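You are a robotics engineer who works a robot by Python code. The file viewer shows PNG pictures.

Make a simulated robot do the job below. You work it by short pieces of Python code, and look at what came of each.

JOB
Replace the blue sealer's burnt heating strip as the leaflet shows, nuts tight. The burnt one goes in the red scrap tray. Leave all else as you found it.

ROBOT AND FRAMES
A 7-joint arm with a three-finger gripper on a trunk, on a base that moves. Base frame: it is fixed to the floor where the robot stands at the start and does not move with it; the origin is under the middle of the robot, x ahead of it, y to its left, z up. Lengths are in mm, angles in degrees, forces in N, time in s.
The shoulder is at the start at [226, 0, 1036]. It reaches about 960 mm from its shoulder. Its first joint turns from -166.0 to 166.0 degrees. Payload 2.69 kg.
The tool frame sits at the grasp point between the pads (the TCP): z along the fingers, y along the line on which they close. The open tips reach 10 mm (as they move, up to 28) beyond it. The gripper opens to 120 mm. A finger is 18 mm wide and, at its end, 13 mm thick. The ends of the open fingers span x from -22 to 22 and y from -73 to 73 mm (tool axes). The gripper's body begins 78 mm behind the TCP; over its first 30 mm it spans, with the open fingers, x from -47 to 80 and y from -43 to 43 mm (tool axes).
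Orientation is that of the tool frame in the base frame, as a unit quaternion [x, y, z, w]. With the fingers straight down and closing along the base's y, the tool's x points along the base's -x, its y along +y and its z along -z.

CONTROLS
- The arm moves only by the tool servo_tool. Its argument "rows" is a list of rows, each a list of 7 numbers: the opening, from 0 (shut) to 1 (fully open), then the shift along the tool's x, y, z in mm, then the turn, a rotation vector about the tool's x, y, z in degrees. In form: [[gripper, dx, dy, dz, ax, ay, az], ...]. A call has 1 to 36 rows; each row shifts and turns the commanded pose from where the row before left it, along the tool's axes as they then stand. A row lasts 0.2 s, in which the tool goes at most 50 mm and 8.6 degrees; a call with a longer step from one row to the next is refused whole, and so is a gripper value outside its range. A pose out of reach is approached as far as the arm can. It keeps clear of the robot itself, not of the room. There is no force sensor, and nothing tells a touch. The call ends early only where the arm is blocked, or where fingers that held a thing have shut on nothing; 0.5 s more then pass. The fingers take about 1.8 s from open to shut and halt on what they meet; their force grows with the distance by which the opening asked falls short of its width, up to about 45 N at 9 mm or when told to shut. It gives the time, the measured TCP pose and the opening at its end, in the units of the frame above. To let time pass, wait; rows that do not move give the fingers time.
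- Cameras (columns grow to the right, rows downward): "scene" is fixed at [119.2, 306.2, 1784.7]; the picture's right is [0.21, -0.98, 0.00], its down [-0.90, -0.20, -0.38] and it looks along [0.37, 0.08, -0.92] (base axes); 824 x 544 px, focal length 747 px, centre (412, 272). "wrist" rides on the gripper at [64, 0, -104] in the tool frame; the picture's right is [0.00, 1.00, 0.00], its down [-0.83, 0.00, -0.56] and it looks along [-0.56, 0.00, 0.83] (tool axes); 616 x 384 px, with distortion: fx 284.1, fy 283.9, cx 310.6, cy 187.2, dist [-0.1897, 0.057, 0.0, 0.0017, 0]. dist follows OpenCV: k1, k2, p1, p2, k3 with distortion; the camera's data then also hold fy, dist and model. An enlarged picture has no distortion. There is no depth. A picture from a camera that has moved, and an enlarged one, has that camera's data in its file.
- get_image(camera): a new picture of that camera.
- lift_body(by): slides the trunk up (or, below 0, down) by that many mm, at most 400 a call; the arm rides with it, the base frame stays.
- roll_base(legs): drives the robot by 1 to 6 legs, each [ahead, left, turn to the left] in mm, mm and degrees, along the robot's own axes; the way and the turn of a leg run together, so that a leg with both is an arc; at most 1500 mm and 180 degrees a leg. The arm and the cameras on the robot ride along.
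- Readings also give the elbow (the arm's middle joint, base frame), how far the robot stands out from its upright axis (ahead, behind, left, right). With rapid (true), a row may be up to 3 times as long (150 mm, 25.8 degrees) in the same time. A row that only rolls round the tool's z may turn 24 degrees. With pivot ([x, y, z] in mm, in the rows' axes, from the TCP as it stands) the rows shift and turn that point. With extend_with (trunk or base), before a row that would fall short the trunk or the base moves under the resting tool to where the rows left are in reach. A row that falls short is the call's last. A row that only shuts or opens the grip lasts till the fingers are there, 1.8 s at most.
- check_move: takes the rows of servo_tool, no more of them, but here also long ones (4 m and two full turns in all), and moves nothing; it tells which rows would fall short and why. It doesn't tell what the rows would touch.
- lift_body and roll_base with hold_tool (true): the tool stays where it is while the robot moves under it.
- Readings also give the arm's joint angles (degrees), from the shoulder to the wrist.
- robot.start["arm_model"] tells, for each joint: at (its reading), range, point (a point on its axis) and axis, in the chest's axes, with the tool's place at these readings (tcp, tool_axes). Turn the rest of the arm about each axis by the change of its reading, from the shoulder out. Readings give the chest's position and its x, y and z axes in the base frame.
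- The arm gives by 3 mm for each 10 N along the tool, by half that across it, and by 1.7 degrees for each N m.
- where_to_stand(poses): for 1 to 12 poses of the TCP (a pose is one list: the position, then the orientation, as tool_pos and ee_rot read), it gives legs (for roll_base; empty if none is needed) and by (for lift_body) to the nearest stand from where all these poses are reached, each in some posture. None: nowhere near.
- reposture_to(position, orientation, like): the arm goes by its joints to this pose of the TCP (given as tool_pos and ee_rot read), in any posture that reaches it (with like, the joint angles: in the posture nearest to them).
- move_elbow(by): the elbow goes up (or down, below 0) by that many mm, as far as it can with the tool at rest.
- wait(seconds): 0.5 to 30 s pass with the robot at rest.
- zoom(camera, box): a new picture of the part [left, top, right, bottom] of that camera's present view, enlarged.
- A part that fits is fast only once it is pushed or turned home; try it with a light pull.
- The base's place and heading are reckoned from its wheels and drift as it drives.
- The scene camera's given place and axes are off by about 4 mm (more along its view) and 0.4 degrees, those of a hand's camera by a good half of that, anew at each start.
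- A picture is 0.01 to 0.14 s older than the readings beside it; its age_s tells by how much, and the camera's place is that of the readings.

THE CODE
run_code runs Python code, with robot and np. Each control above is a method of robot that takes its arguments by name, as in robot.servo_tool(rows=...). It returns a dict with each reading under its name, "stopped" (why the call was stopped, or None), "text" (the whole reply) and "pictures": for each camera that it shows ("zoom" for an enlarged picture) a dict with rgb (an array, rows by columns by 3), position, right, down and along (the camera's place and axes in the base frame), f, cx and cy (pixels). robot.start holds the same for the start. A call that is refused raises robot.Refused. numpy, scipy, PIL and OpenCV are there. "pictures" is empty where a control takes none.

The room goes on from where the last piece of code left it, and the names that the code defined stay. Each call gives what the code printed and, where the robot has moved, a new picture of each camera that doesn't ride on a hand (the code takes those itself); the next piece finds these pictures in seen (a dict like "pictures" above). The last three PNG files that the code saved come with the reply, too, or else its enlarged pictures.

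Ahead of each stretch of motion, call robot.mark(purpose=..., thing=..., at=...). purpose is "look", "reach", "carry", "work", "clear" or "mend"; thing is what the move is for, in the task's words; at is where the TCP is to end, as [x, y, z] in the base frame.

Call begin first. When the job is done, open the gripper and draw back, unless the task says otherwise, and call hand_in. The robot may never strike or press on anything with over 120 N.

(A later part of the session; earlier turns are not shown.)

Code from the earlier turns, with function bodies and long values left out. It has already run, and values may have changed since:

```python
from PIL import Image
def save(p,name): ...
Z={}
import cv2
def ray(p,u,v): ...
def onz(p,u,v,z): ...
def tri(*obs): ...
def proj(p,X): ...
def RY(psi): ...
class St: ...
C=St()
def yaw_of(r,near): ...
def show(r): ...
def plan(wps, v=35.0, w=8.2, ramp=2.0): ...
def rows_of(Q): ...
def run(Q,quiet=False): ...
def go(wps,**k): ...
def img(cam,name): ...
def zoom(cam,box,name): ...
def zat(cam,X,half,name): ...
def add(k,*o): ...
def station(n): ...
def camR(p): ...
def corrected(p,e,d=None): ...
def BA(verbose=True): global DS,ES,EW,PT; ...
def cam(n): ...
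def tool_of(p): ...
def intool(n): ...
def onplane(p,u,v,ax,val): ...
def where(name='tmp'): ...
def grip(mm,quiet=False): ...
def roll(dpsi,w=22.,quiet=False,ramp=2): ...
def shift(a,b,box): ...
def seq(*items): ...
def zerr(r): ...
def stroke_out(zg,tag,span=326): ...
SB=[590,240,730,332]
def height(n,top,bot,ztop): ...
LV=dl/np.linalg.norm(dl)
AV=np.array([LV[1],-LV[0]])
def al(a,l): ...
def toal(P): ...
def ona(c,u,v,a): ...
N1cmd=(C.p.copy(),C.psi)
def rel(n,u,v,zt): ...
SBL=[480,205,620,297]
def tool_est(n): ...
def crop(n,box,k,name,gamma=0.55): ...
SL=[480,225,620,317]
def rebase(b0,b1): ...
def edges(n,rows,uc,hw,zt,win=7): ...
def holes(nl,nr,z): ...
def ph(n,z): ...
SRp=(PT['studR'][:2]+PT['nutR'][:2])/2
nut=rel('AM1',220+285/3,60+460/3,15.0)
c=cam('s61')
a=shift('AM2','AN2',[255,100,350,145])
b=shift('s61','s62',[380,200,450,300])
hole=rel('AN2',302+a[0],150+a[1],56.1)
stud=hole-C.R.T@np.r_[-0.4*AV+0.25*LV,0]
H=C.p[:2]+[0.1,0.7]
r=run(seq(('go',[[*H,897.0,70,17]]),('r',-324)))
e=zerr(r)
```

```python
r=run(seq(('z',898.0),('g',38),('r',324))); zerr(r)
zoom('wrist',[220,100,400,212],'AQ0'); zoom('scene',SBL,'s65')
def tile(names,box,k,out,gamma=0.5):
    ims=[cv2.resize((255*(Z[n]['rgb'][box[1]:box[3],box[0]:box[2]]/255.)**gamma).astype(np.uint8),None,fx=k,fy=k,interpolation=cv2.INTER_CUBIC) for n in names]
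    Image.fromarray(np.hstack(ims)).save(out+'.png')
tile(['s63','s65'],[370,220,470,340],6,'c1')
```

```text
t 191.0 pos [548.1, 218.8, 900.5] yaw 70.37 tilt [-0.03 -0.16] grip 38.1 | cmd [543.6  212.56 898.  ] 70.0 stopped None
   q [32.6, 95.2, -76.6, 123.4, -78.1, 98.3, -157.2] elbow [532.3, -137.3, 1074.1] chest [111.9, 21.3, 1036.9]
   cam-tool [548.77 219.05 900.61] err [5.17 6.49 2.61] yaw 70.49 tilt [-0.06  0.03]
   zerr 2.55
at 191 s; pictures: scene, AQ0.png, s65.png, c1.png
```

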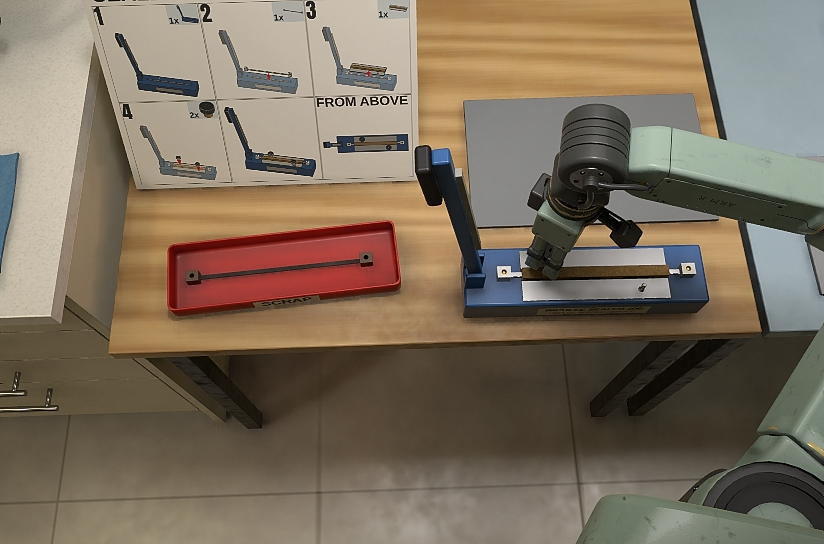

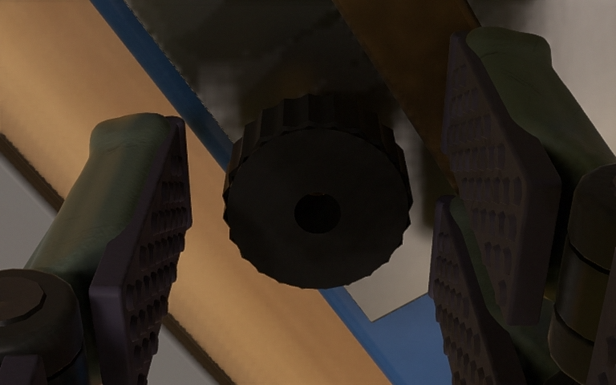

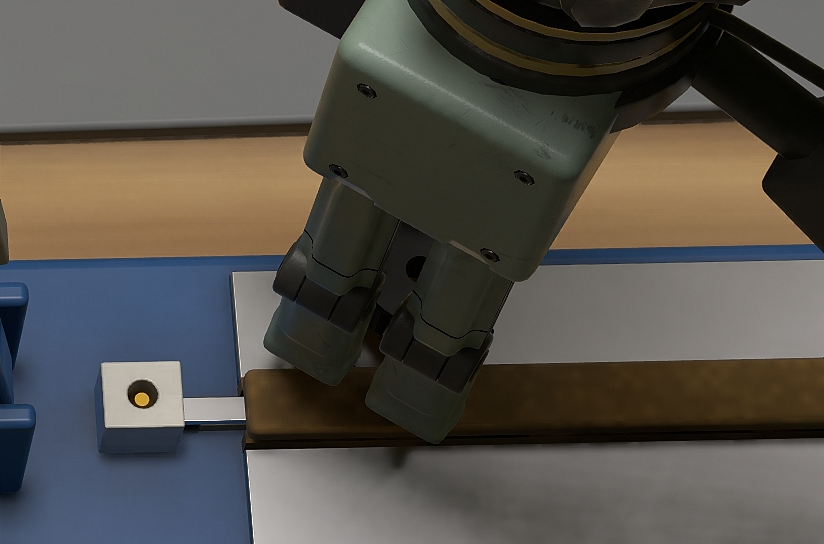

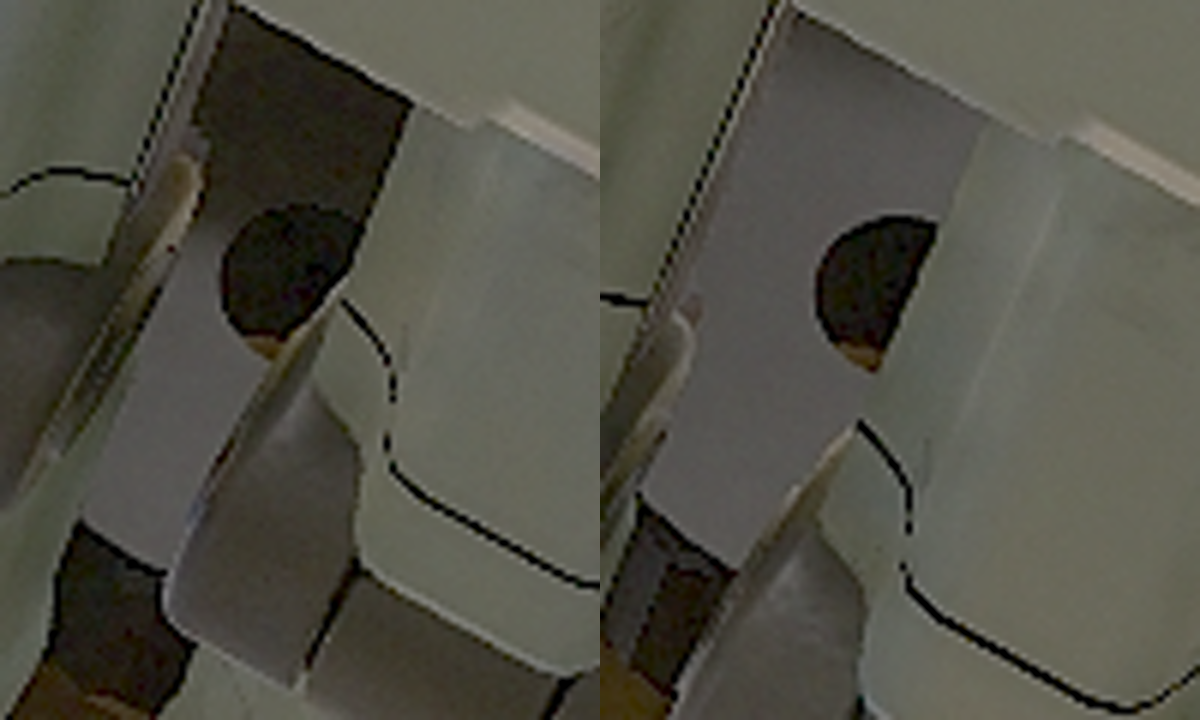

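```python
zg=898.0
for i in range(3):
    r=run(seq(('g',17),('z',zg-1.0),('r',-324)))
    zoom('wrist',[220,100,400,212],'AR%d'%i)
    zg-=1.0
    if r['stopped'] or abs(yaw_of(r,C.psi)-C.psi-0.4)>0.9: break
    if i<2:
        r=run(seq(('g',38),('r',324)),True); zoom('scene',SBL,'s_b%d'%i); print(shift('s65','s_b%d'%i,[398,248,418,282]))
        if r['stopped']: break
zoom('scene',SBL,'s66'); print('sealer',shift('s65','s66',[5,270,250,460]))
```

```text
t 195.8 pos [548.8, 218.6, 900.0] yaw -253.83 tilt [-0.07 -0.09] grip 25.2 | cmd [543.6  212.56 897.  ] -254.0 stopped None
   q [35.4, 111.8, -85.0, 123.4, -69.1, 82.1, 162.2] elbow [506.2, -138.3, 1174.2] chest [111.8, 19.7, 1035.4]
[-0.77  1.62  0.95]
t 204.5 pos [548.9, 219.4, 899.6] yaw -253.90 tilt [-0.02  0.16] grip 25.2 | cmd [543.6  212.56 896.  ] -254.0 stopped None
   q [35.4, 110.3, -84.4, 123.6, -70.1, 83.1, 162.9] elbow [507.9, -137.9, 1163.7] chest [112.0, 19.9, 1035.9]
[-1.24  3.09  0.97]
t 213.4 pos [549.9, 219.0, 897.1] yaw -253.65 tilt [0.14 0.18] grip 25.3 | cmd [543.6  212.56 895.  ] -254.0 stopped None
   q [35.3, 109.4, -84.2, 123.6, -70.7, 83.7, 163.0] elbow [508.4, -142.2, 1160.8] chest [111.7, 18.1, 1035.6]
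sealer [0.02 0.   1.  ]
at 213 s; pictures: scene, s_b1.png, AR2.png, s66.png
```

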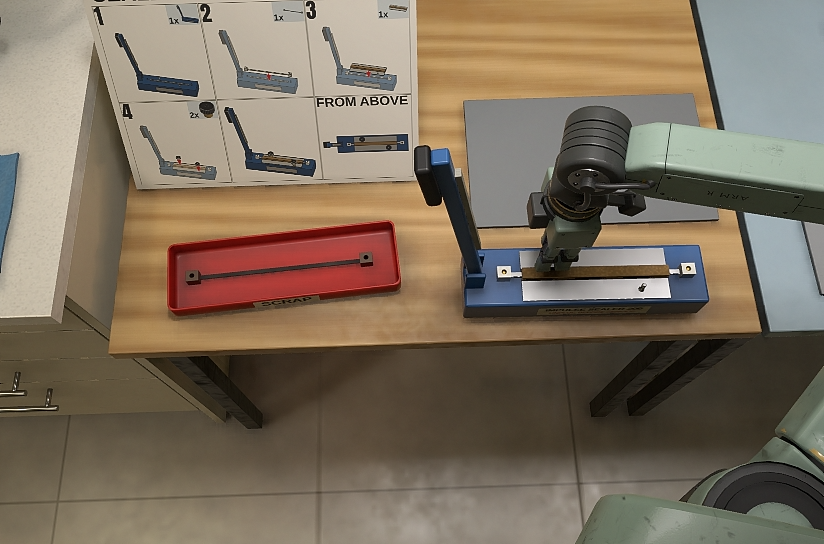

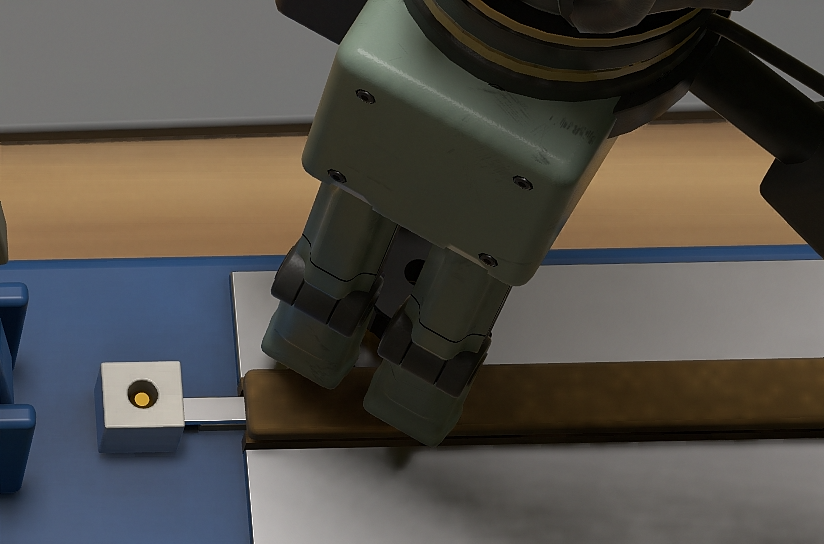

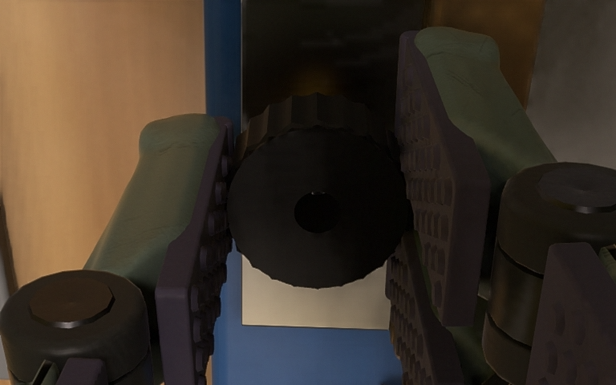

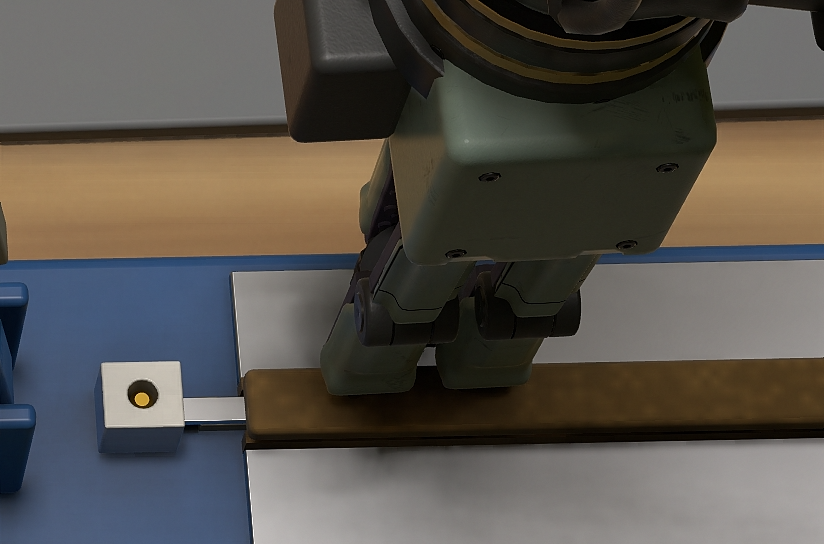

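```python
from scipy.ndimage import map_coordinates
def knurl(n,zt=15.8,cx=-0.9,cy=0.1):
    q=intool(n); g=np.log(cv2.GaussianBlur(cv2.cvtColor(Z[n]['rgb'],cv2.COLOR_RGB2GRAY).astype(np.float32),(0,0),0.8)+4)
    an=np.radians(np.arange(135,225,0.5)); rr=np.arange(12,15,0.05); E=[]
    for a in an:
        P=np.array([proj(q,[cx+r_*np.cos(a),cy+r_*np.sin(a),zt]) for r_ in rr]); v=map_coordinates(g,[P[:,1],P[:,0]],order=1); d=np.clip(np.gradient(v),0,None)**3; E.append((d*rr).sum()/d.sum())
    E=np.array(E); E=E-np.polyval(np.polyfit(an,E,3),an); c=(E*np.exp(1j*24*an)).mean()
    return round(np.degrees(np.angle(c))/24,2),round(2*abs(c),3)
print(knurl('E1'),knurl('E2'),knurl('F1'),knurl('AO1'),knurl('AP1'))
r=run(seq(('g',38),('r',324)),True); zoom('scene',SBL,'s67'); print(shift('s65','s67',[398,248,418,282]))
def chk(tag,ref,box,SBx):
    r=C.last; p=zoom('wrist',[220,100,400,212],tag); t,R=tool_of(p); y=np.degrees(np.arctan2(-R[0,1],R[1,1])); y=(y-C.psi+180)%360-180
    zoom('scene',SBx,'s_chk'); s=shift(ref,'s_chk',box); k=knurl(tag)
    print('psi',round(C.psi,1),'lag %.2f %.2f'%(yaw_of(r,C.psi)-C.psi,y),'knurl',k,'sealer',s,'grip',r['grip_width'],'z',r['tool_pos'][2],r['stopped']); return y,k,s
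run(seq(('g',15)),True); chk('AS0','s65',[5,270,250,460],SBL)
run(seq(('r',-110,18)),True); chk('AS1','s65',[5,270,250,460],SBL)
```

```text
(np.float64(-5.7), np.float64(0.077)) (np.float64(-5.71), np.float64(0.075)) (np.float64(-1.96), np.float64(0.121)) (np.float64(0.74), np.float64(0.065)) (np.float64(0.86), np.float64(0.074))
[-1.96  4.92  0.97]
psi 70.0 lag 0.46 0.53 knurl (np.float64(-6.21), np.float64(0.059)) sealer [0.02 0.   1.  ] grip 25.2 z 896.7 None
psi -40.0 lag 0.59 0.59 knurl (np.float64(-6.54), np.float64(0.083)) sealer [0.01 0.01 0.98] grip 25.2 z 896.0 None
at 221 s; pictures: scene, AS0.png, AS1.png, s_chk.png
```

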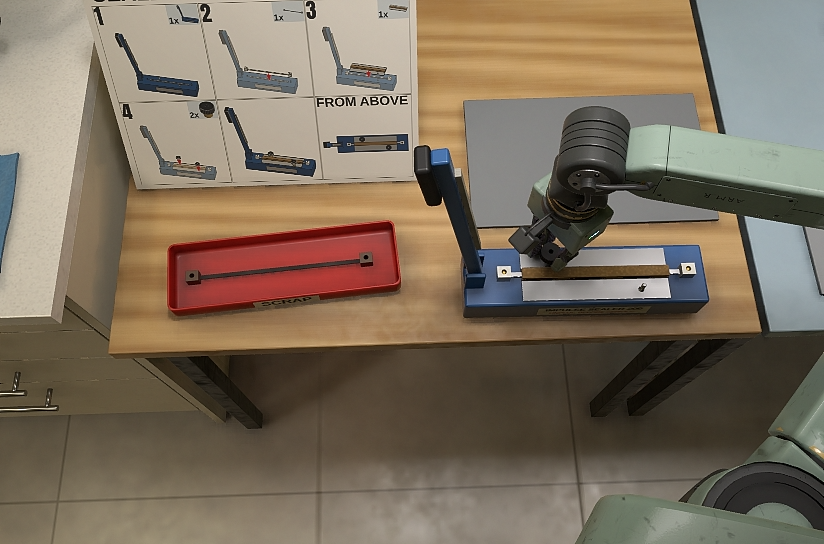

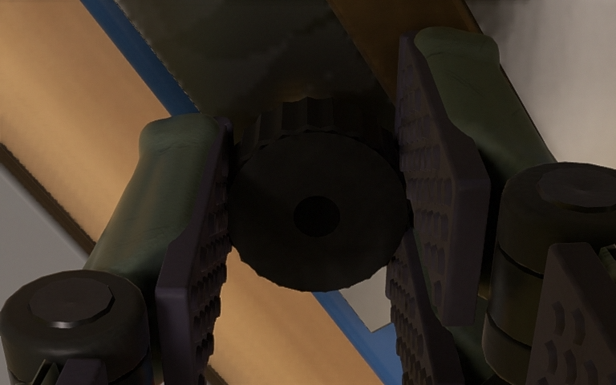

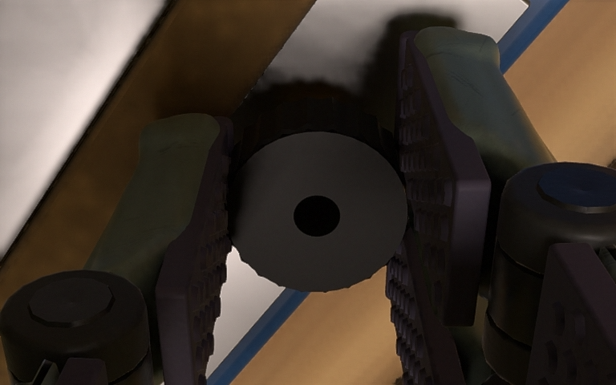

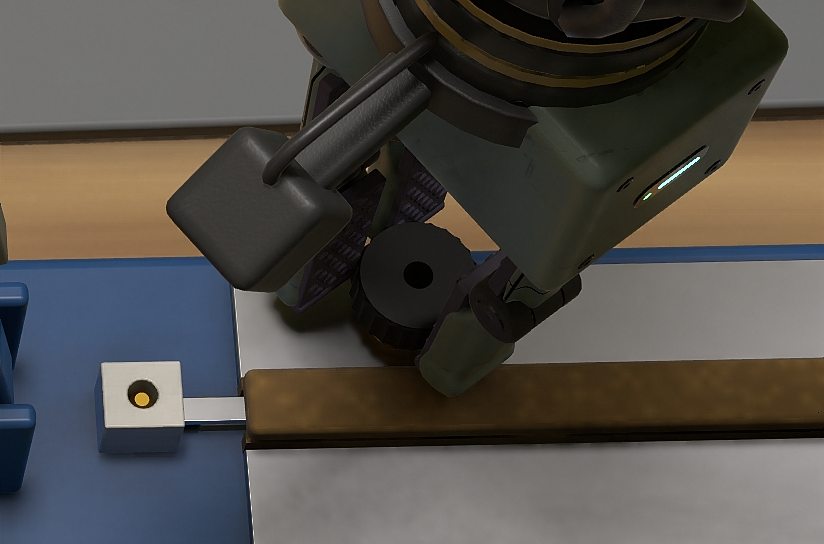

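```python
k0=-6.4
for i in range(6):
    run(seq(('r',-12,8)),True); y,k,s=chk('AT%d'%i,'s65',[5,270,250,460],SBL)
    if y>1.4 or abs((k[0]-k0+7.5)%15-7.5)>2.0 or np.hypot(*s[:2])>1.0: break
tile(['AS1','AT%d'%i],[215,80,425,305],3,'c1')
```

```text
psi -52.0 lag 0.30 0.35 knurl (np.float64(-5.05), np.float64(0.086)) sealer [ 0.01 -0.02  0.98] grip 25.2 z 896.0 None
psi -64.0 lag 0.15 0.19 knurl (np.float64(-7.26), np.float64(0.051)) sealer [-0.02 -0.01  0.93] grip 25.2 z 895.9 None
psi -76.0 lag 0.54 0.64 knurl (np.float64(-6.29), np.float64(0.079)) sealer [0.   0.03 0.96] grip 25.2 z 895.5 None
psi -88.0 lag 0.92 0.97 knurl (np.float64(-5.87), np.float64(0.052)) sealer [0.02 0.03 0.98] grip 25.2 z 895.5 None
psi -100.0 lag 0.92 0.85 knurl (np.float64(-7.24), np.float64(0.094)) sealer [0.02 0.   0.98] grip 25.2 z 895.4 None
psi -112.0 lag 1.06 1.04 knurl (np.float64(1.92), np.float64(0.067)) sealer [ 0.03 -0.    1.  ] grip 24.8 z 896.7 None
at 226 s; pictures: scene, AT5.png, s_chk.png, c1.png
```

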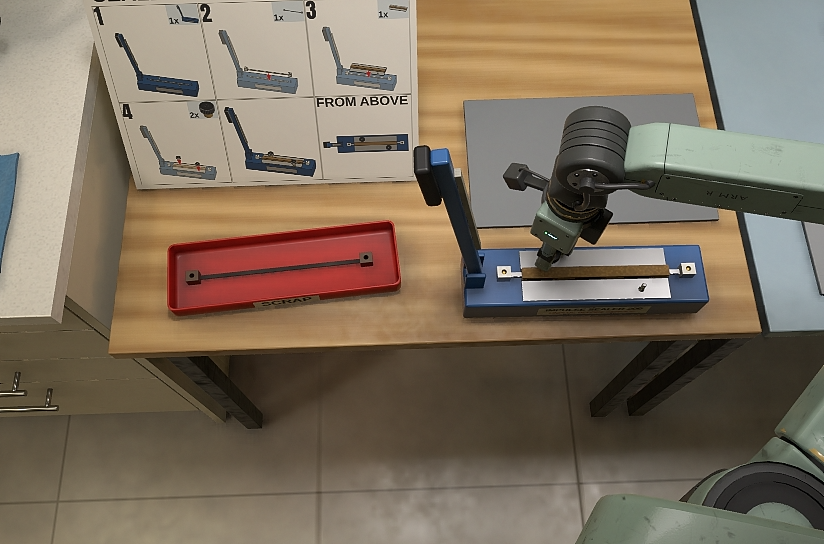

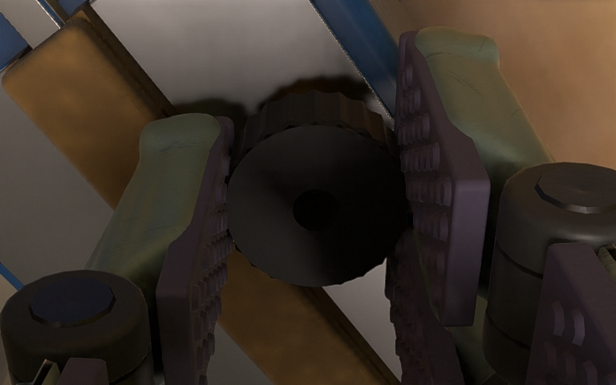

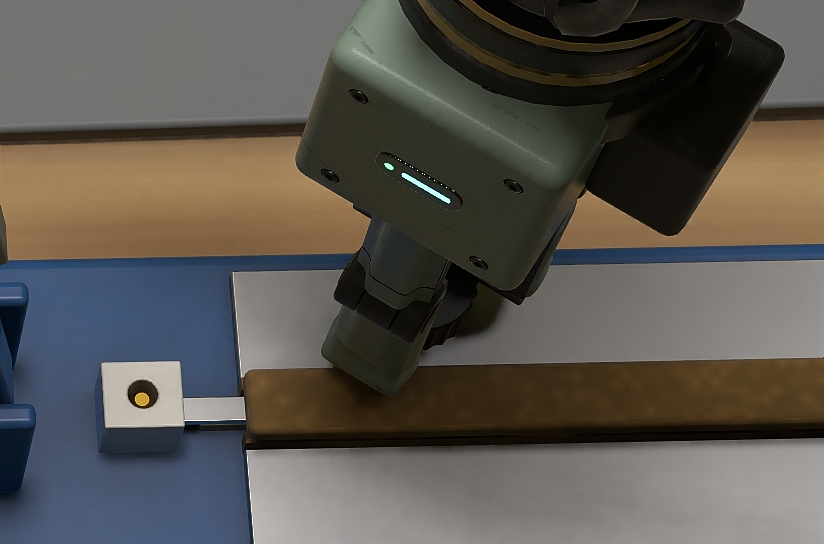

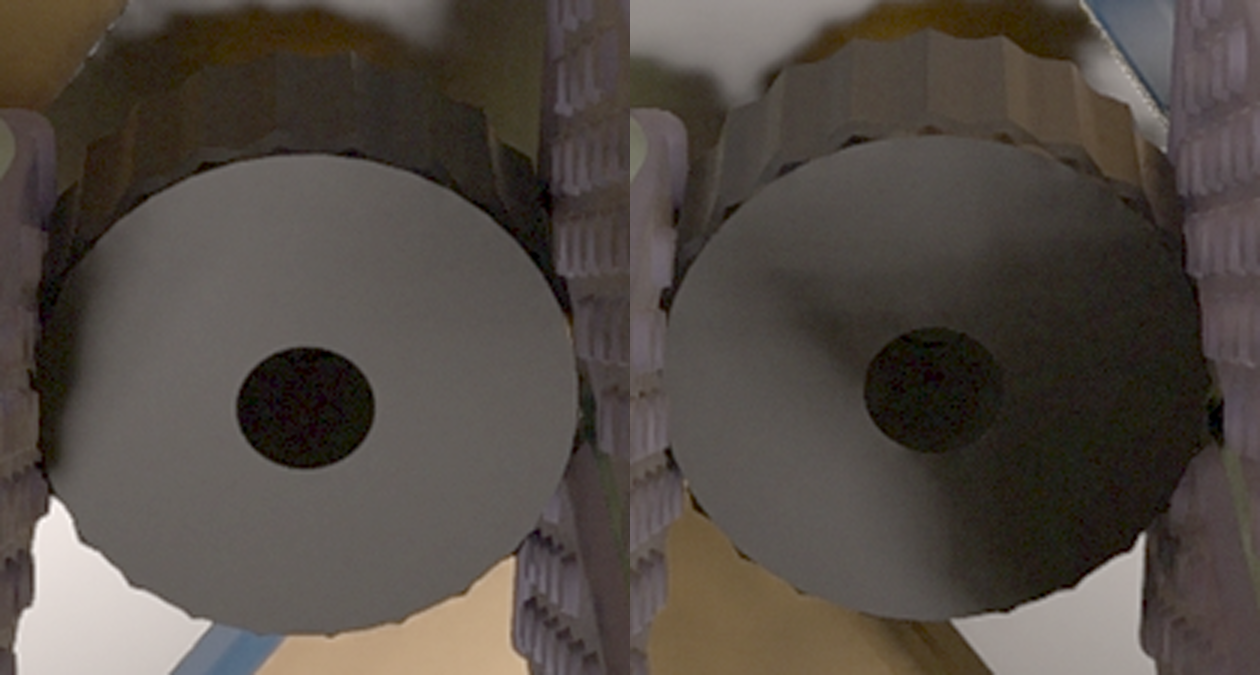

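```python
run(seq(('r',-10,8)),True); y,k,s=chk('AU','s65',[5,270,250,460],SBL)
tile(['AT4','AT5','AU'],[215,80,425,305],2,'c1')
```

```text
psi -122.0 lag 1.49 1.40 knurl (np.float64(-4.94), np.float64(0.068)) sealer [ 0.03 -0.    1.  ] grip 24.8 z 896.8 None
at 227 s; pictures: scene, AU.png, s_chk.png, c1.png
```

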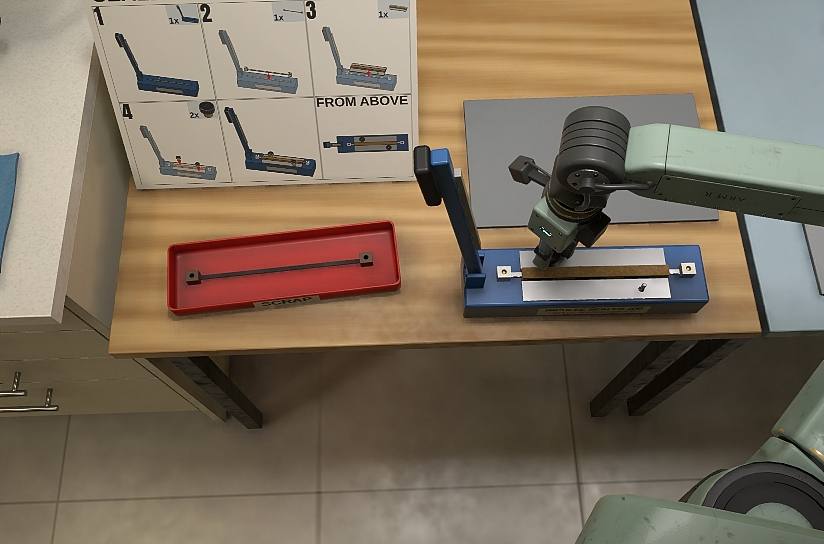

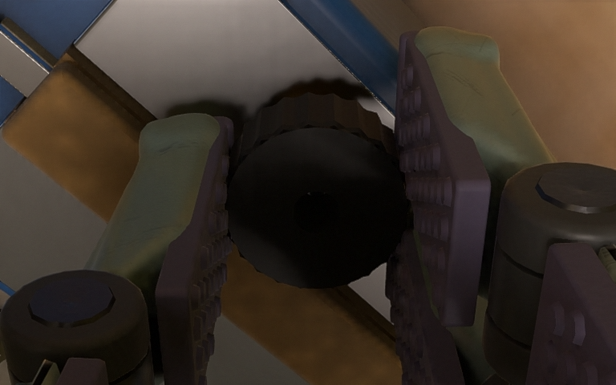

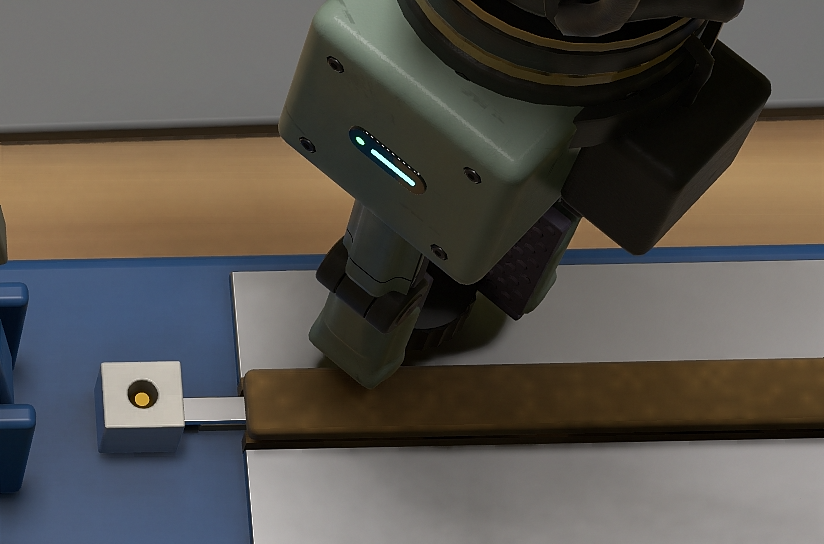

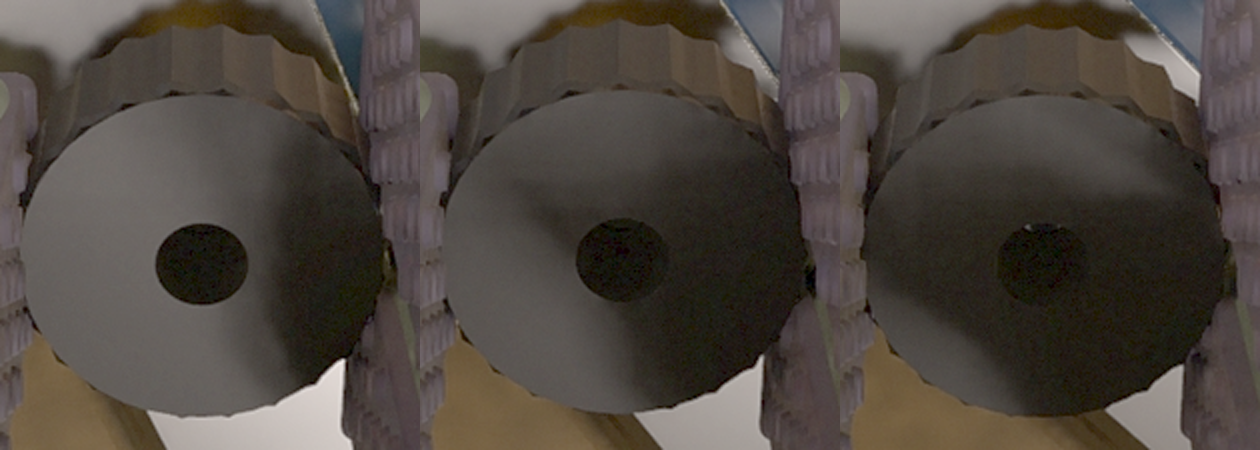

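```python
robot.mark(purpose='clear',thing='far nut',at=[*H,920])
run(seq(('g',40)),True)
N1b=N1cmd[0][:2]+[-1.0,-1.5]
robot.mark(purpose='reach',thing='near nut',at=[*N1b,845])
r=go([[*H,916,C.psi+10,40],[*al(70,28),930,-75,40],[*al(180,-60),895,-36,40],[*N1b,864,-24,40]],v=30); where()
zoom('scene',SL,'s68'); print(shift('s5','s68',[395,135,440,180])); tile(['s5','s68'],[335,90,495,260],4,'c1')
zoom('wrist',[220,80,400,192],'AV1')
```

```text
t 231.4 pos [745.0, 134.3, 866.4] yaw -23.43 tilt [-0.36 -0.04] grip 39.6 | cmd [739.56 127.36 864.  ] -24.0 stopped None
   q [35.1, 93.7, -83.9, 92.1, -85.7, 96.1, -98.0] elbow [530.5, -154.5, 1061.1] chest [112.6, 20.2, 1035.4]
   cam-tool [744.01 135.33 867.07] err [4.46 7.96 3.07] yaw -23.61 tilt [-0.33 -0.01]
[0.69 0.02 0.98]
at 231 s; pictures: scene, s68.png, c1.png, AV1.png
```

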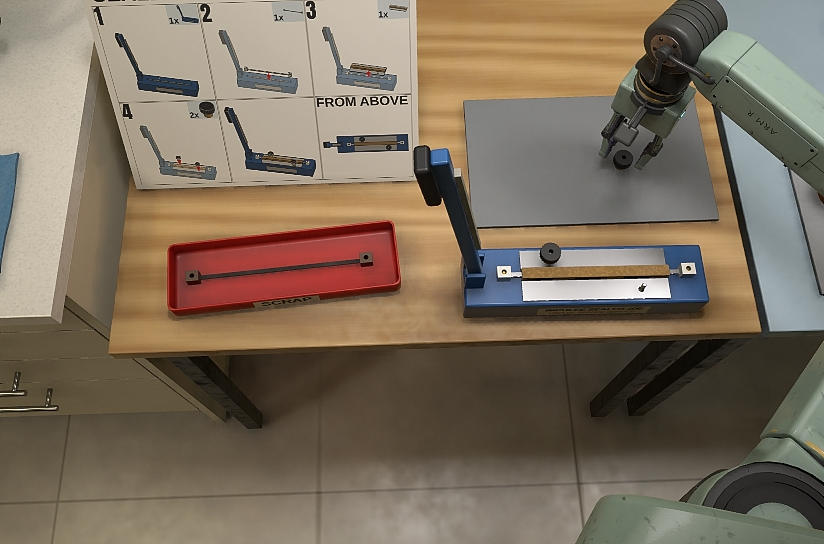

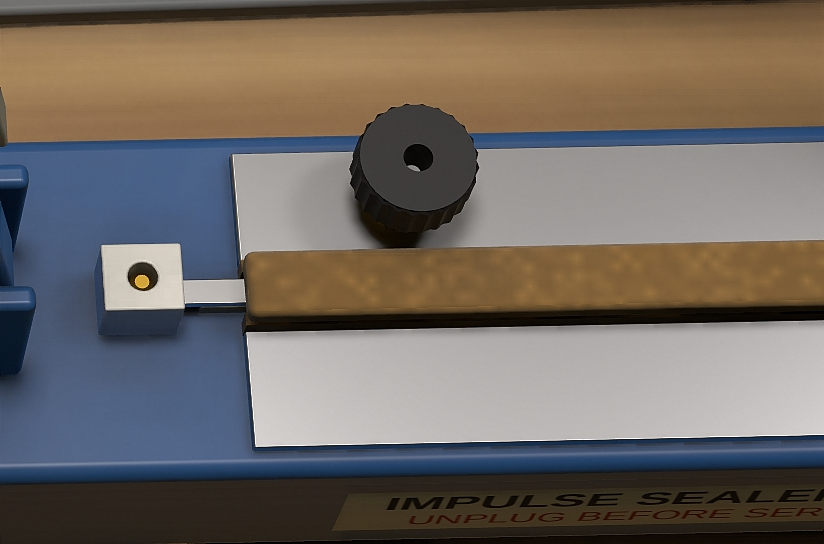

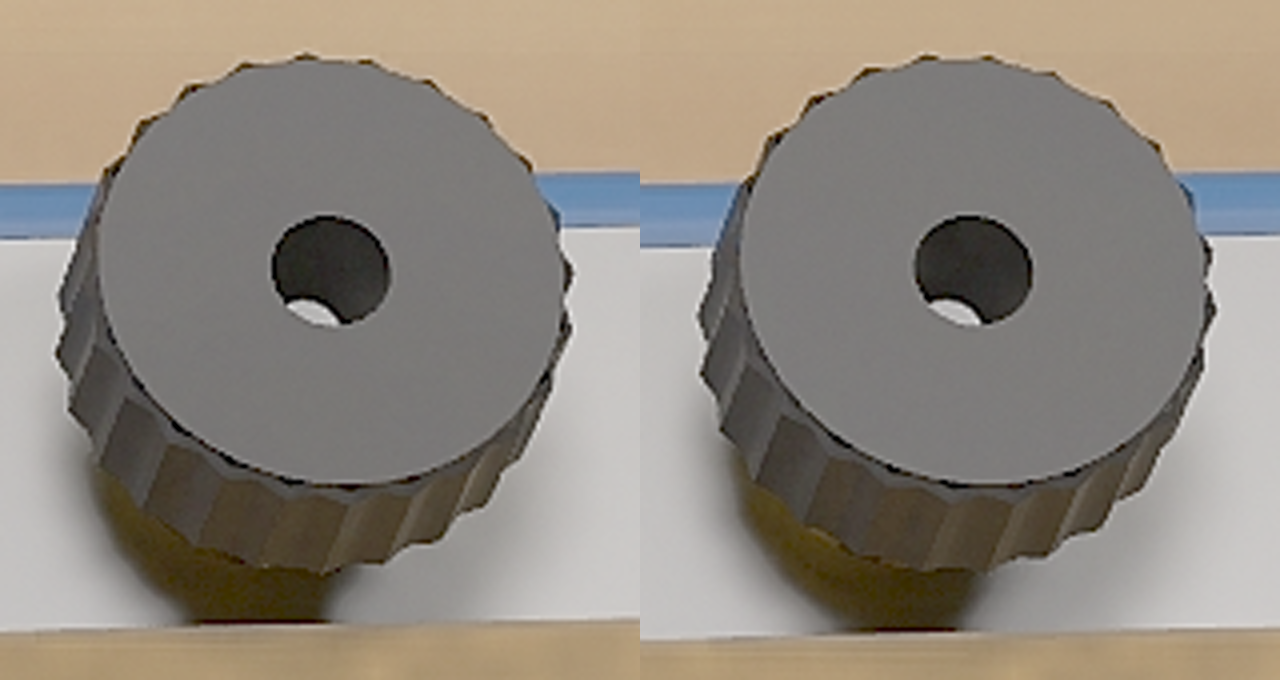

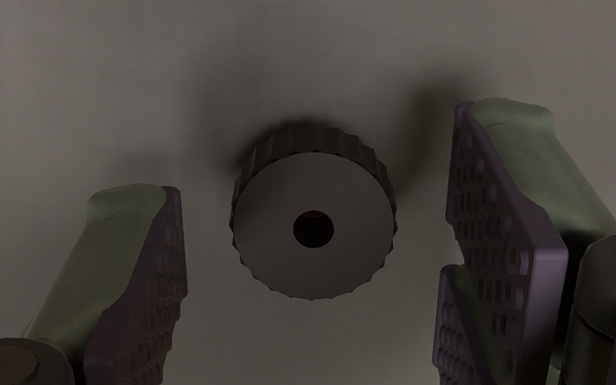

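```python
x=rel('AV1',313.5,229.5,34.2); print(x); d=C.R@(x-[-0.6,0,0]); G=C.p[:2]+d[:2]
zoom('scene',SB,'s69')
r=run(seq(('go',[[*G,844.6,-20,38]],dict(v=10,ramp=1)),('g',17))); zerr(r); zoom('wrist',[220,100,400,212],'AW0')
if 23<r['grip_width']<27:
    H=SRp+[0.9,-1.5]
    robot.mark(purpose='carry',thing='near nut',at=[*H,900])
    r=go([[*G,872,-13,17],[*al(130,-67),925,20,17],[*al(-10,-61),932,57,17],[*H,914,61,17]],v=30); zerr(r)
    zoom('wrist',[220,100,400,212],'AW1'); zoom('scene',SB,'s70'); zoom('wrist',[260,100,362,164],'AW2')
    crop('AW2',[200,80,420,220],4,'c1'); tile(['s69','s70'],[270,170,400,320],5,'c2'); crop('AW1',[220,60,420,300],3,'c3')
```

```text
[-1.55 -0.19 34.2 ]
t 233.2 pos [744.1, 135.4, 848.2] yaw -19.70 tilt [-0.38 -0.17] grip 24.8 | cmd [740.35 126.8  844.6 ] -20.0 stopped None
   q [35.2, 92.3, -85.4, 92.4, -87.2, 94.8, -101.9] elbow [530.1, -150.6, 1051.2] chest [112.5, 20.1, 1035.4]
   cam-tool [745.19 134.33 846.87] err [4.84 7.52 2.27] yaw -19.74 tilt [-0.34 -0.08]
   zerr 2.94
t 236.3 pos [532.8, 90.8, 917.6] yaw 61.59 tilt [-0.12  0.2 ] grip 24.8 | cmd [527.5   85.13 914.  ] 61.0 stopped None
   q [56.6, 96.5, -71.4, 133.5, -72.3, 98.6, -161.3] elbow [440.3, -253.8, 1089.5] chest [112.6, 20.1, 1035.9]
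   cam-tool [532.15  90.36 917.1 ] err [4.64 5.22 3.1 ] yaw 61.58 tilt [-0.08  0.04]
   zerr 3.35
at 236 s; pictures: scene, c1.png, c2.png, c3.png
```

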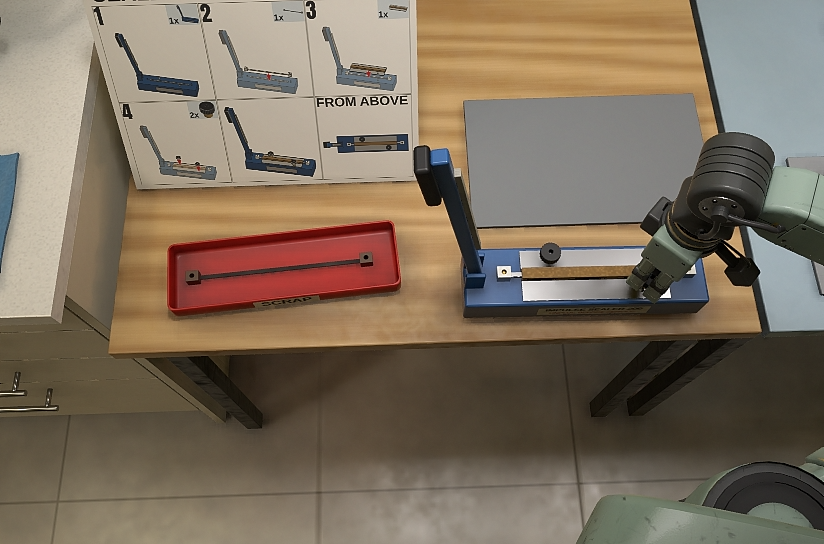

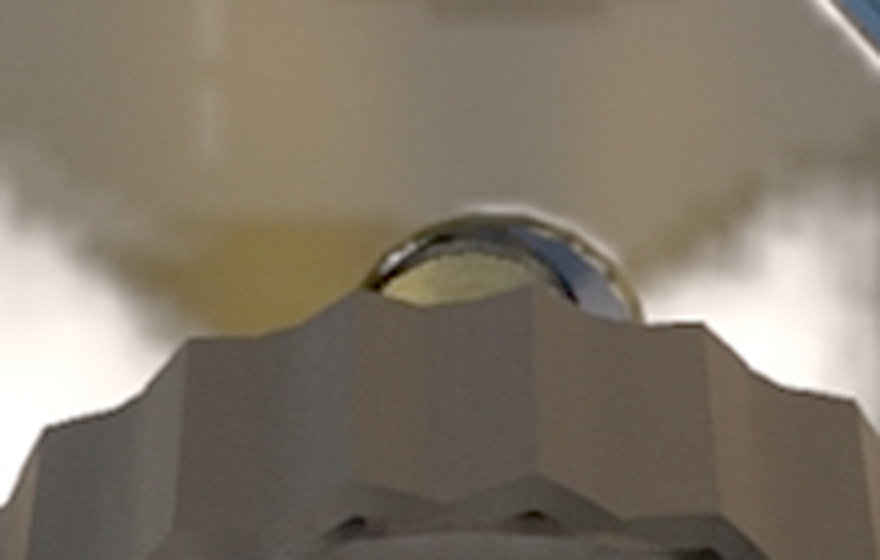

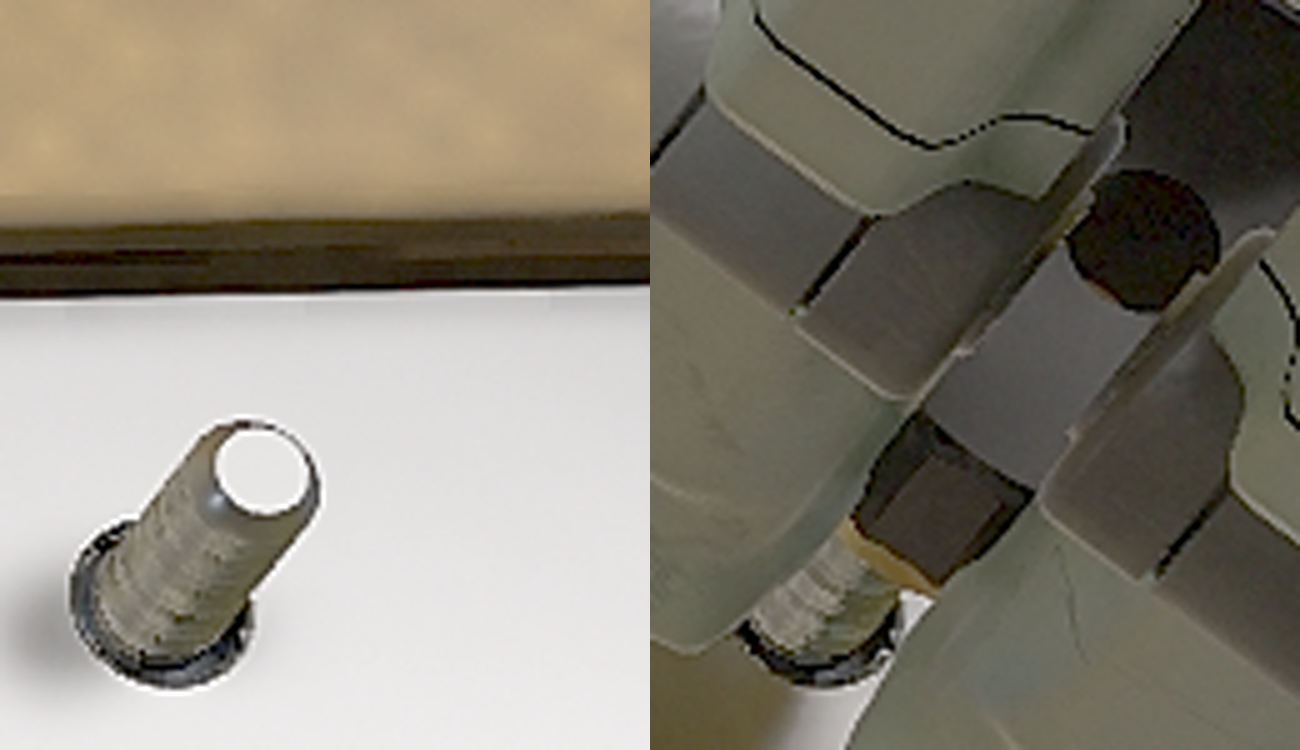

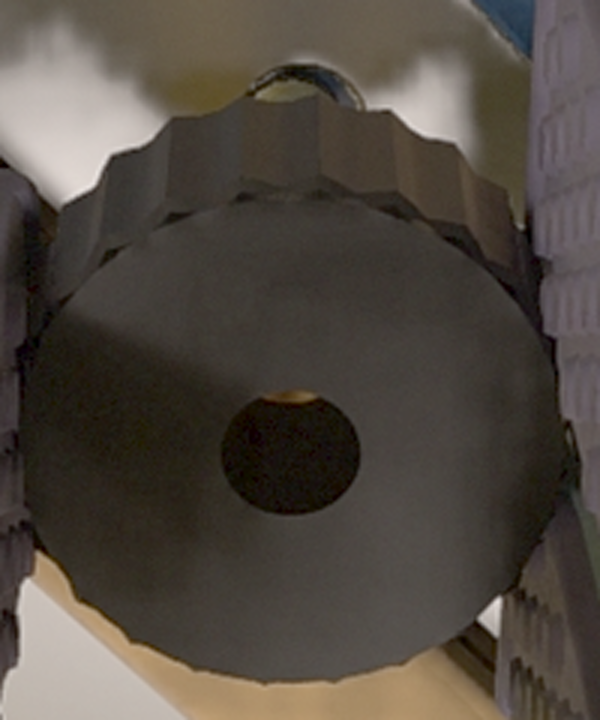

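```python
nut=rel('AW1',220+290/3,60+453/3,15.2); print('nut',nut)
hole=rel('AW2',200+497/4,80+213/4,58.4)-[4.04,0,0]; stud=hole-C.R.T@np.r_[-0.45*AV+0.25*LV,0]; print('stud',stud,'world shift',C.R@(stud-nut))
c=cam('s70')
for z in (901,901.9,902.7): print(z,onz(c,270+261/5-.4,170+471/5-.4,874.1)-onz(c,270+(1143-650)/5-.4,170+240/5-.4,z))
```

```text
nut [-0.65  0.16 15.2 ]
stud [-1.51  0.76 58.4 ] world shift [ -0.11   1.04 -43.2 ]
901 [ -0.87   2.27 -26.9 ]
901.9 [ -0.45   2.04 -27.8 ]
902.7 [ -0.08   1.85 -28.6 ]
at 236 s; pictures: none, as the robot has not moved
```

```python
H=C.p[:2]+[-0.05,1.4]
r=run([[*H,912.0,61,17]]); zerr(r)
zoom('wrist',[260,100,362,164],'AX2'); zoom('scene',SB,'s71')
a=shift('AW2','AX2',[285,115,365,148]); b=shift('s70','s71',[320,190,400,270]); print(a,b)
hole=rel('AX2',200+497/4+a[0],80+213/4+a[1],57.0)-[4.04,0,0]; stud=hole-C.R.T@np.r_[-0.45*AV+0.25*LV,0]; print('world shift',C.R@(stud-nut))
print(onz(c,270+261/5-.4,170+471/5-.4,874.1)-onz(c,270+(1143-650)/5-.4+b[0],170+240/5-.4+b[1],900.5))
```

```text
t 236.8 pos [534.4, 90.4, 915.5] yaw 61.59 tilt [-0.06  0.1 ] grip 24.8 | cmd [527.45  86.53 912.  ] 61.0 stopped None
   q [56.3, 96.5, -71.7, 133.5, -72.5, 98.4, -161.1] elbow [442.5, -252.3, 1086.3] chest [112.6, 20.2, 1035.9]
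   cam-tool [532.58  91.74 914.91] err [5.12 5.21 2.91] yaw 61.48 tilt [-0.    0.12]
   zerr 3.21
[-2.51 -7.45  0.89] [-9.2  -0.5   0.91]
world shift [ -0.49  -0.25 -41.8 ]
[ -0.78   0.44 -26.4 ]
at 237 s; pictures: scene, AX2.png, s71.png
```

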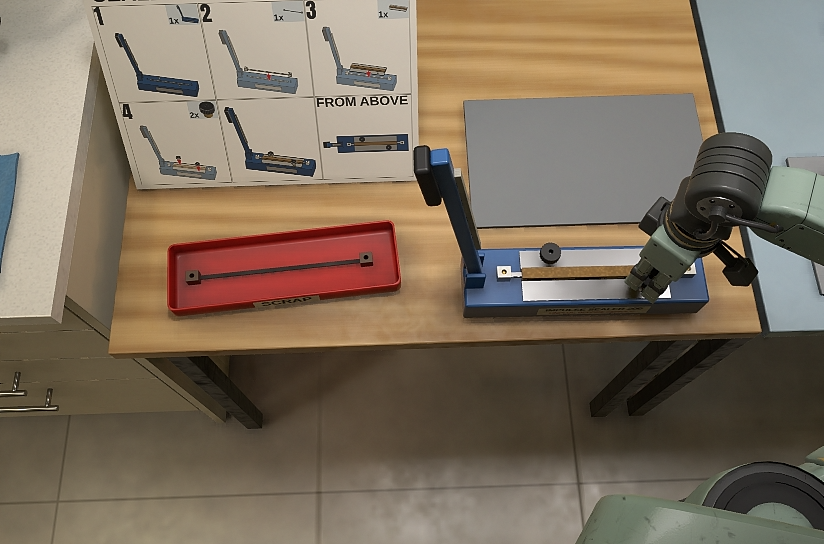

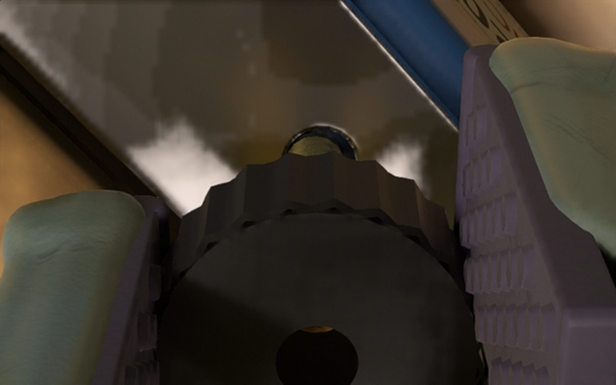

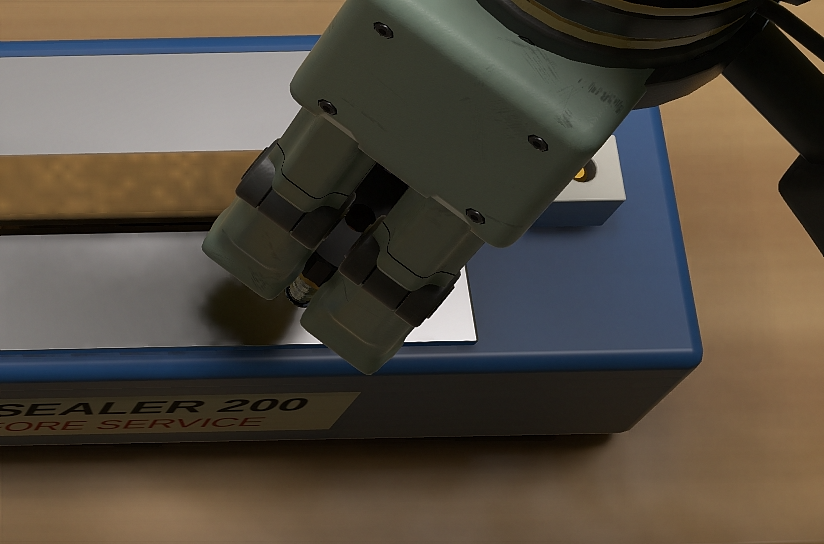

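```python
H=C.p[:2]+[-0.4,0.0]
r=run([[*H,911,61,17],[*H,909.5,61,17],[*H,908,61,17],[*H,906,61,17]]); e=zerr(r)
if e<4.8:
    r=go([[*H,896.8,61,17]],v=3,ramp=1); e=zerr(r)
    zoom('scene',SB,'s72')
    if e<6:
        robot.mark(purpose='work',thing='near nut (screw tight)',at=[*H,896])
        r=run(seq(('r',-324))); zerr(r)
        r=run(seq(('z',897.5),('g',38),('r',324))); zerr(r)
zoom('wrist',[220,100,400,212],'AY0'); zoom('scene',SB,'s73'); tile(['s72','s73','s8'],[290,200,380,290],5,'c1')
```

```text
t 237.9 pos [533.6, 91.2, 909.7] yaw 61.59 tilt [0.1  0.06] grip 24.8 | cmd [527.05  86.53 906.  ] 61.0 stopped None
   q [56.3, 96.0, -72.6, 133.9, -73.5, 98.0, -160.9] elbow [439.8, -252.7, 1081.8] chest [112.5, 20.1, 1035.9]
   cam-tool [532.91  92.91 909.57] err [5.85 6.37 3.57] yaw 61.48 tilt [-0.04  0.1 ]
   zerr 3.64
t 239.1 pos [533.2, 92.4, 901.9] yaw 61.49 tilt [ 0.06 -0.1 ] grip 24.8 | cmd [527.05  86.53 896.8 ] 61.0 stopped None
   q [56.3, 95.5, -73.9, 134.3, -74.7, 97.5, -160.7] elbow [440.3, -255.7, 1080.4] chest [112.5, 20.0, 1035.9]
   cam-tool [533.19  92.41 900.6 ] err [6.14 5.88 3.8 ] yaw 61.39 tilt [ 0.07 -0.04]
   zerr 4.45
t 243.0 pos [534.3, 92.5, 899.3] yaw -262.54 tilt [ 0.09 -0.08] grip 24.8 | cmd [527.05  86.53 896.8 ] -263.0 stopped None
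   q [60.3, 112.4, -80.3, 134.4, -67.3, 81.0, 157.8] elbow [410.7, -245.3, 1178.1] chest [112.7, 20.1, 1035.4]
   cam-tool [533.55  92.05 899.53] err [6.5  5.52 2.73] yaw -262.69 tilt [ 0.05 -0.06]
   zerr 2.62
t 247.4 pos [532.4, 92.7, 900.8] yaw 61.59 tilt [-0.02  0.26] grip 37.8 | cmd [527.05  86.53 897.5 ] 61.0 stopped None
   q [55.9, 94.1, -73.6, 134.4, -75.4, 98.6, -160.5] elbow [447.1, -252.0, 1072.5] chest [110.4, 20.0, 1036.6]
   cam-tool [532.08  93.1  901.67] err [5.03 6.57 4.17] yaw 61.62 tilt [0.02 0.16]
   zerr 3.74
at 247 s; pictures: scene, AY0.png, s73.png, c1.png
```

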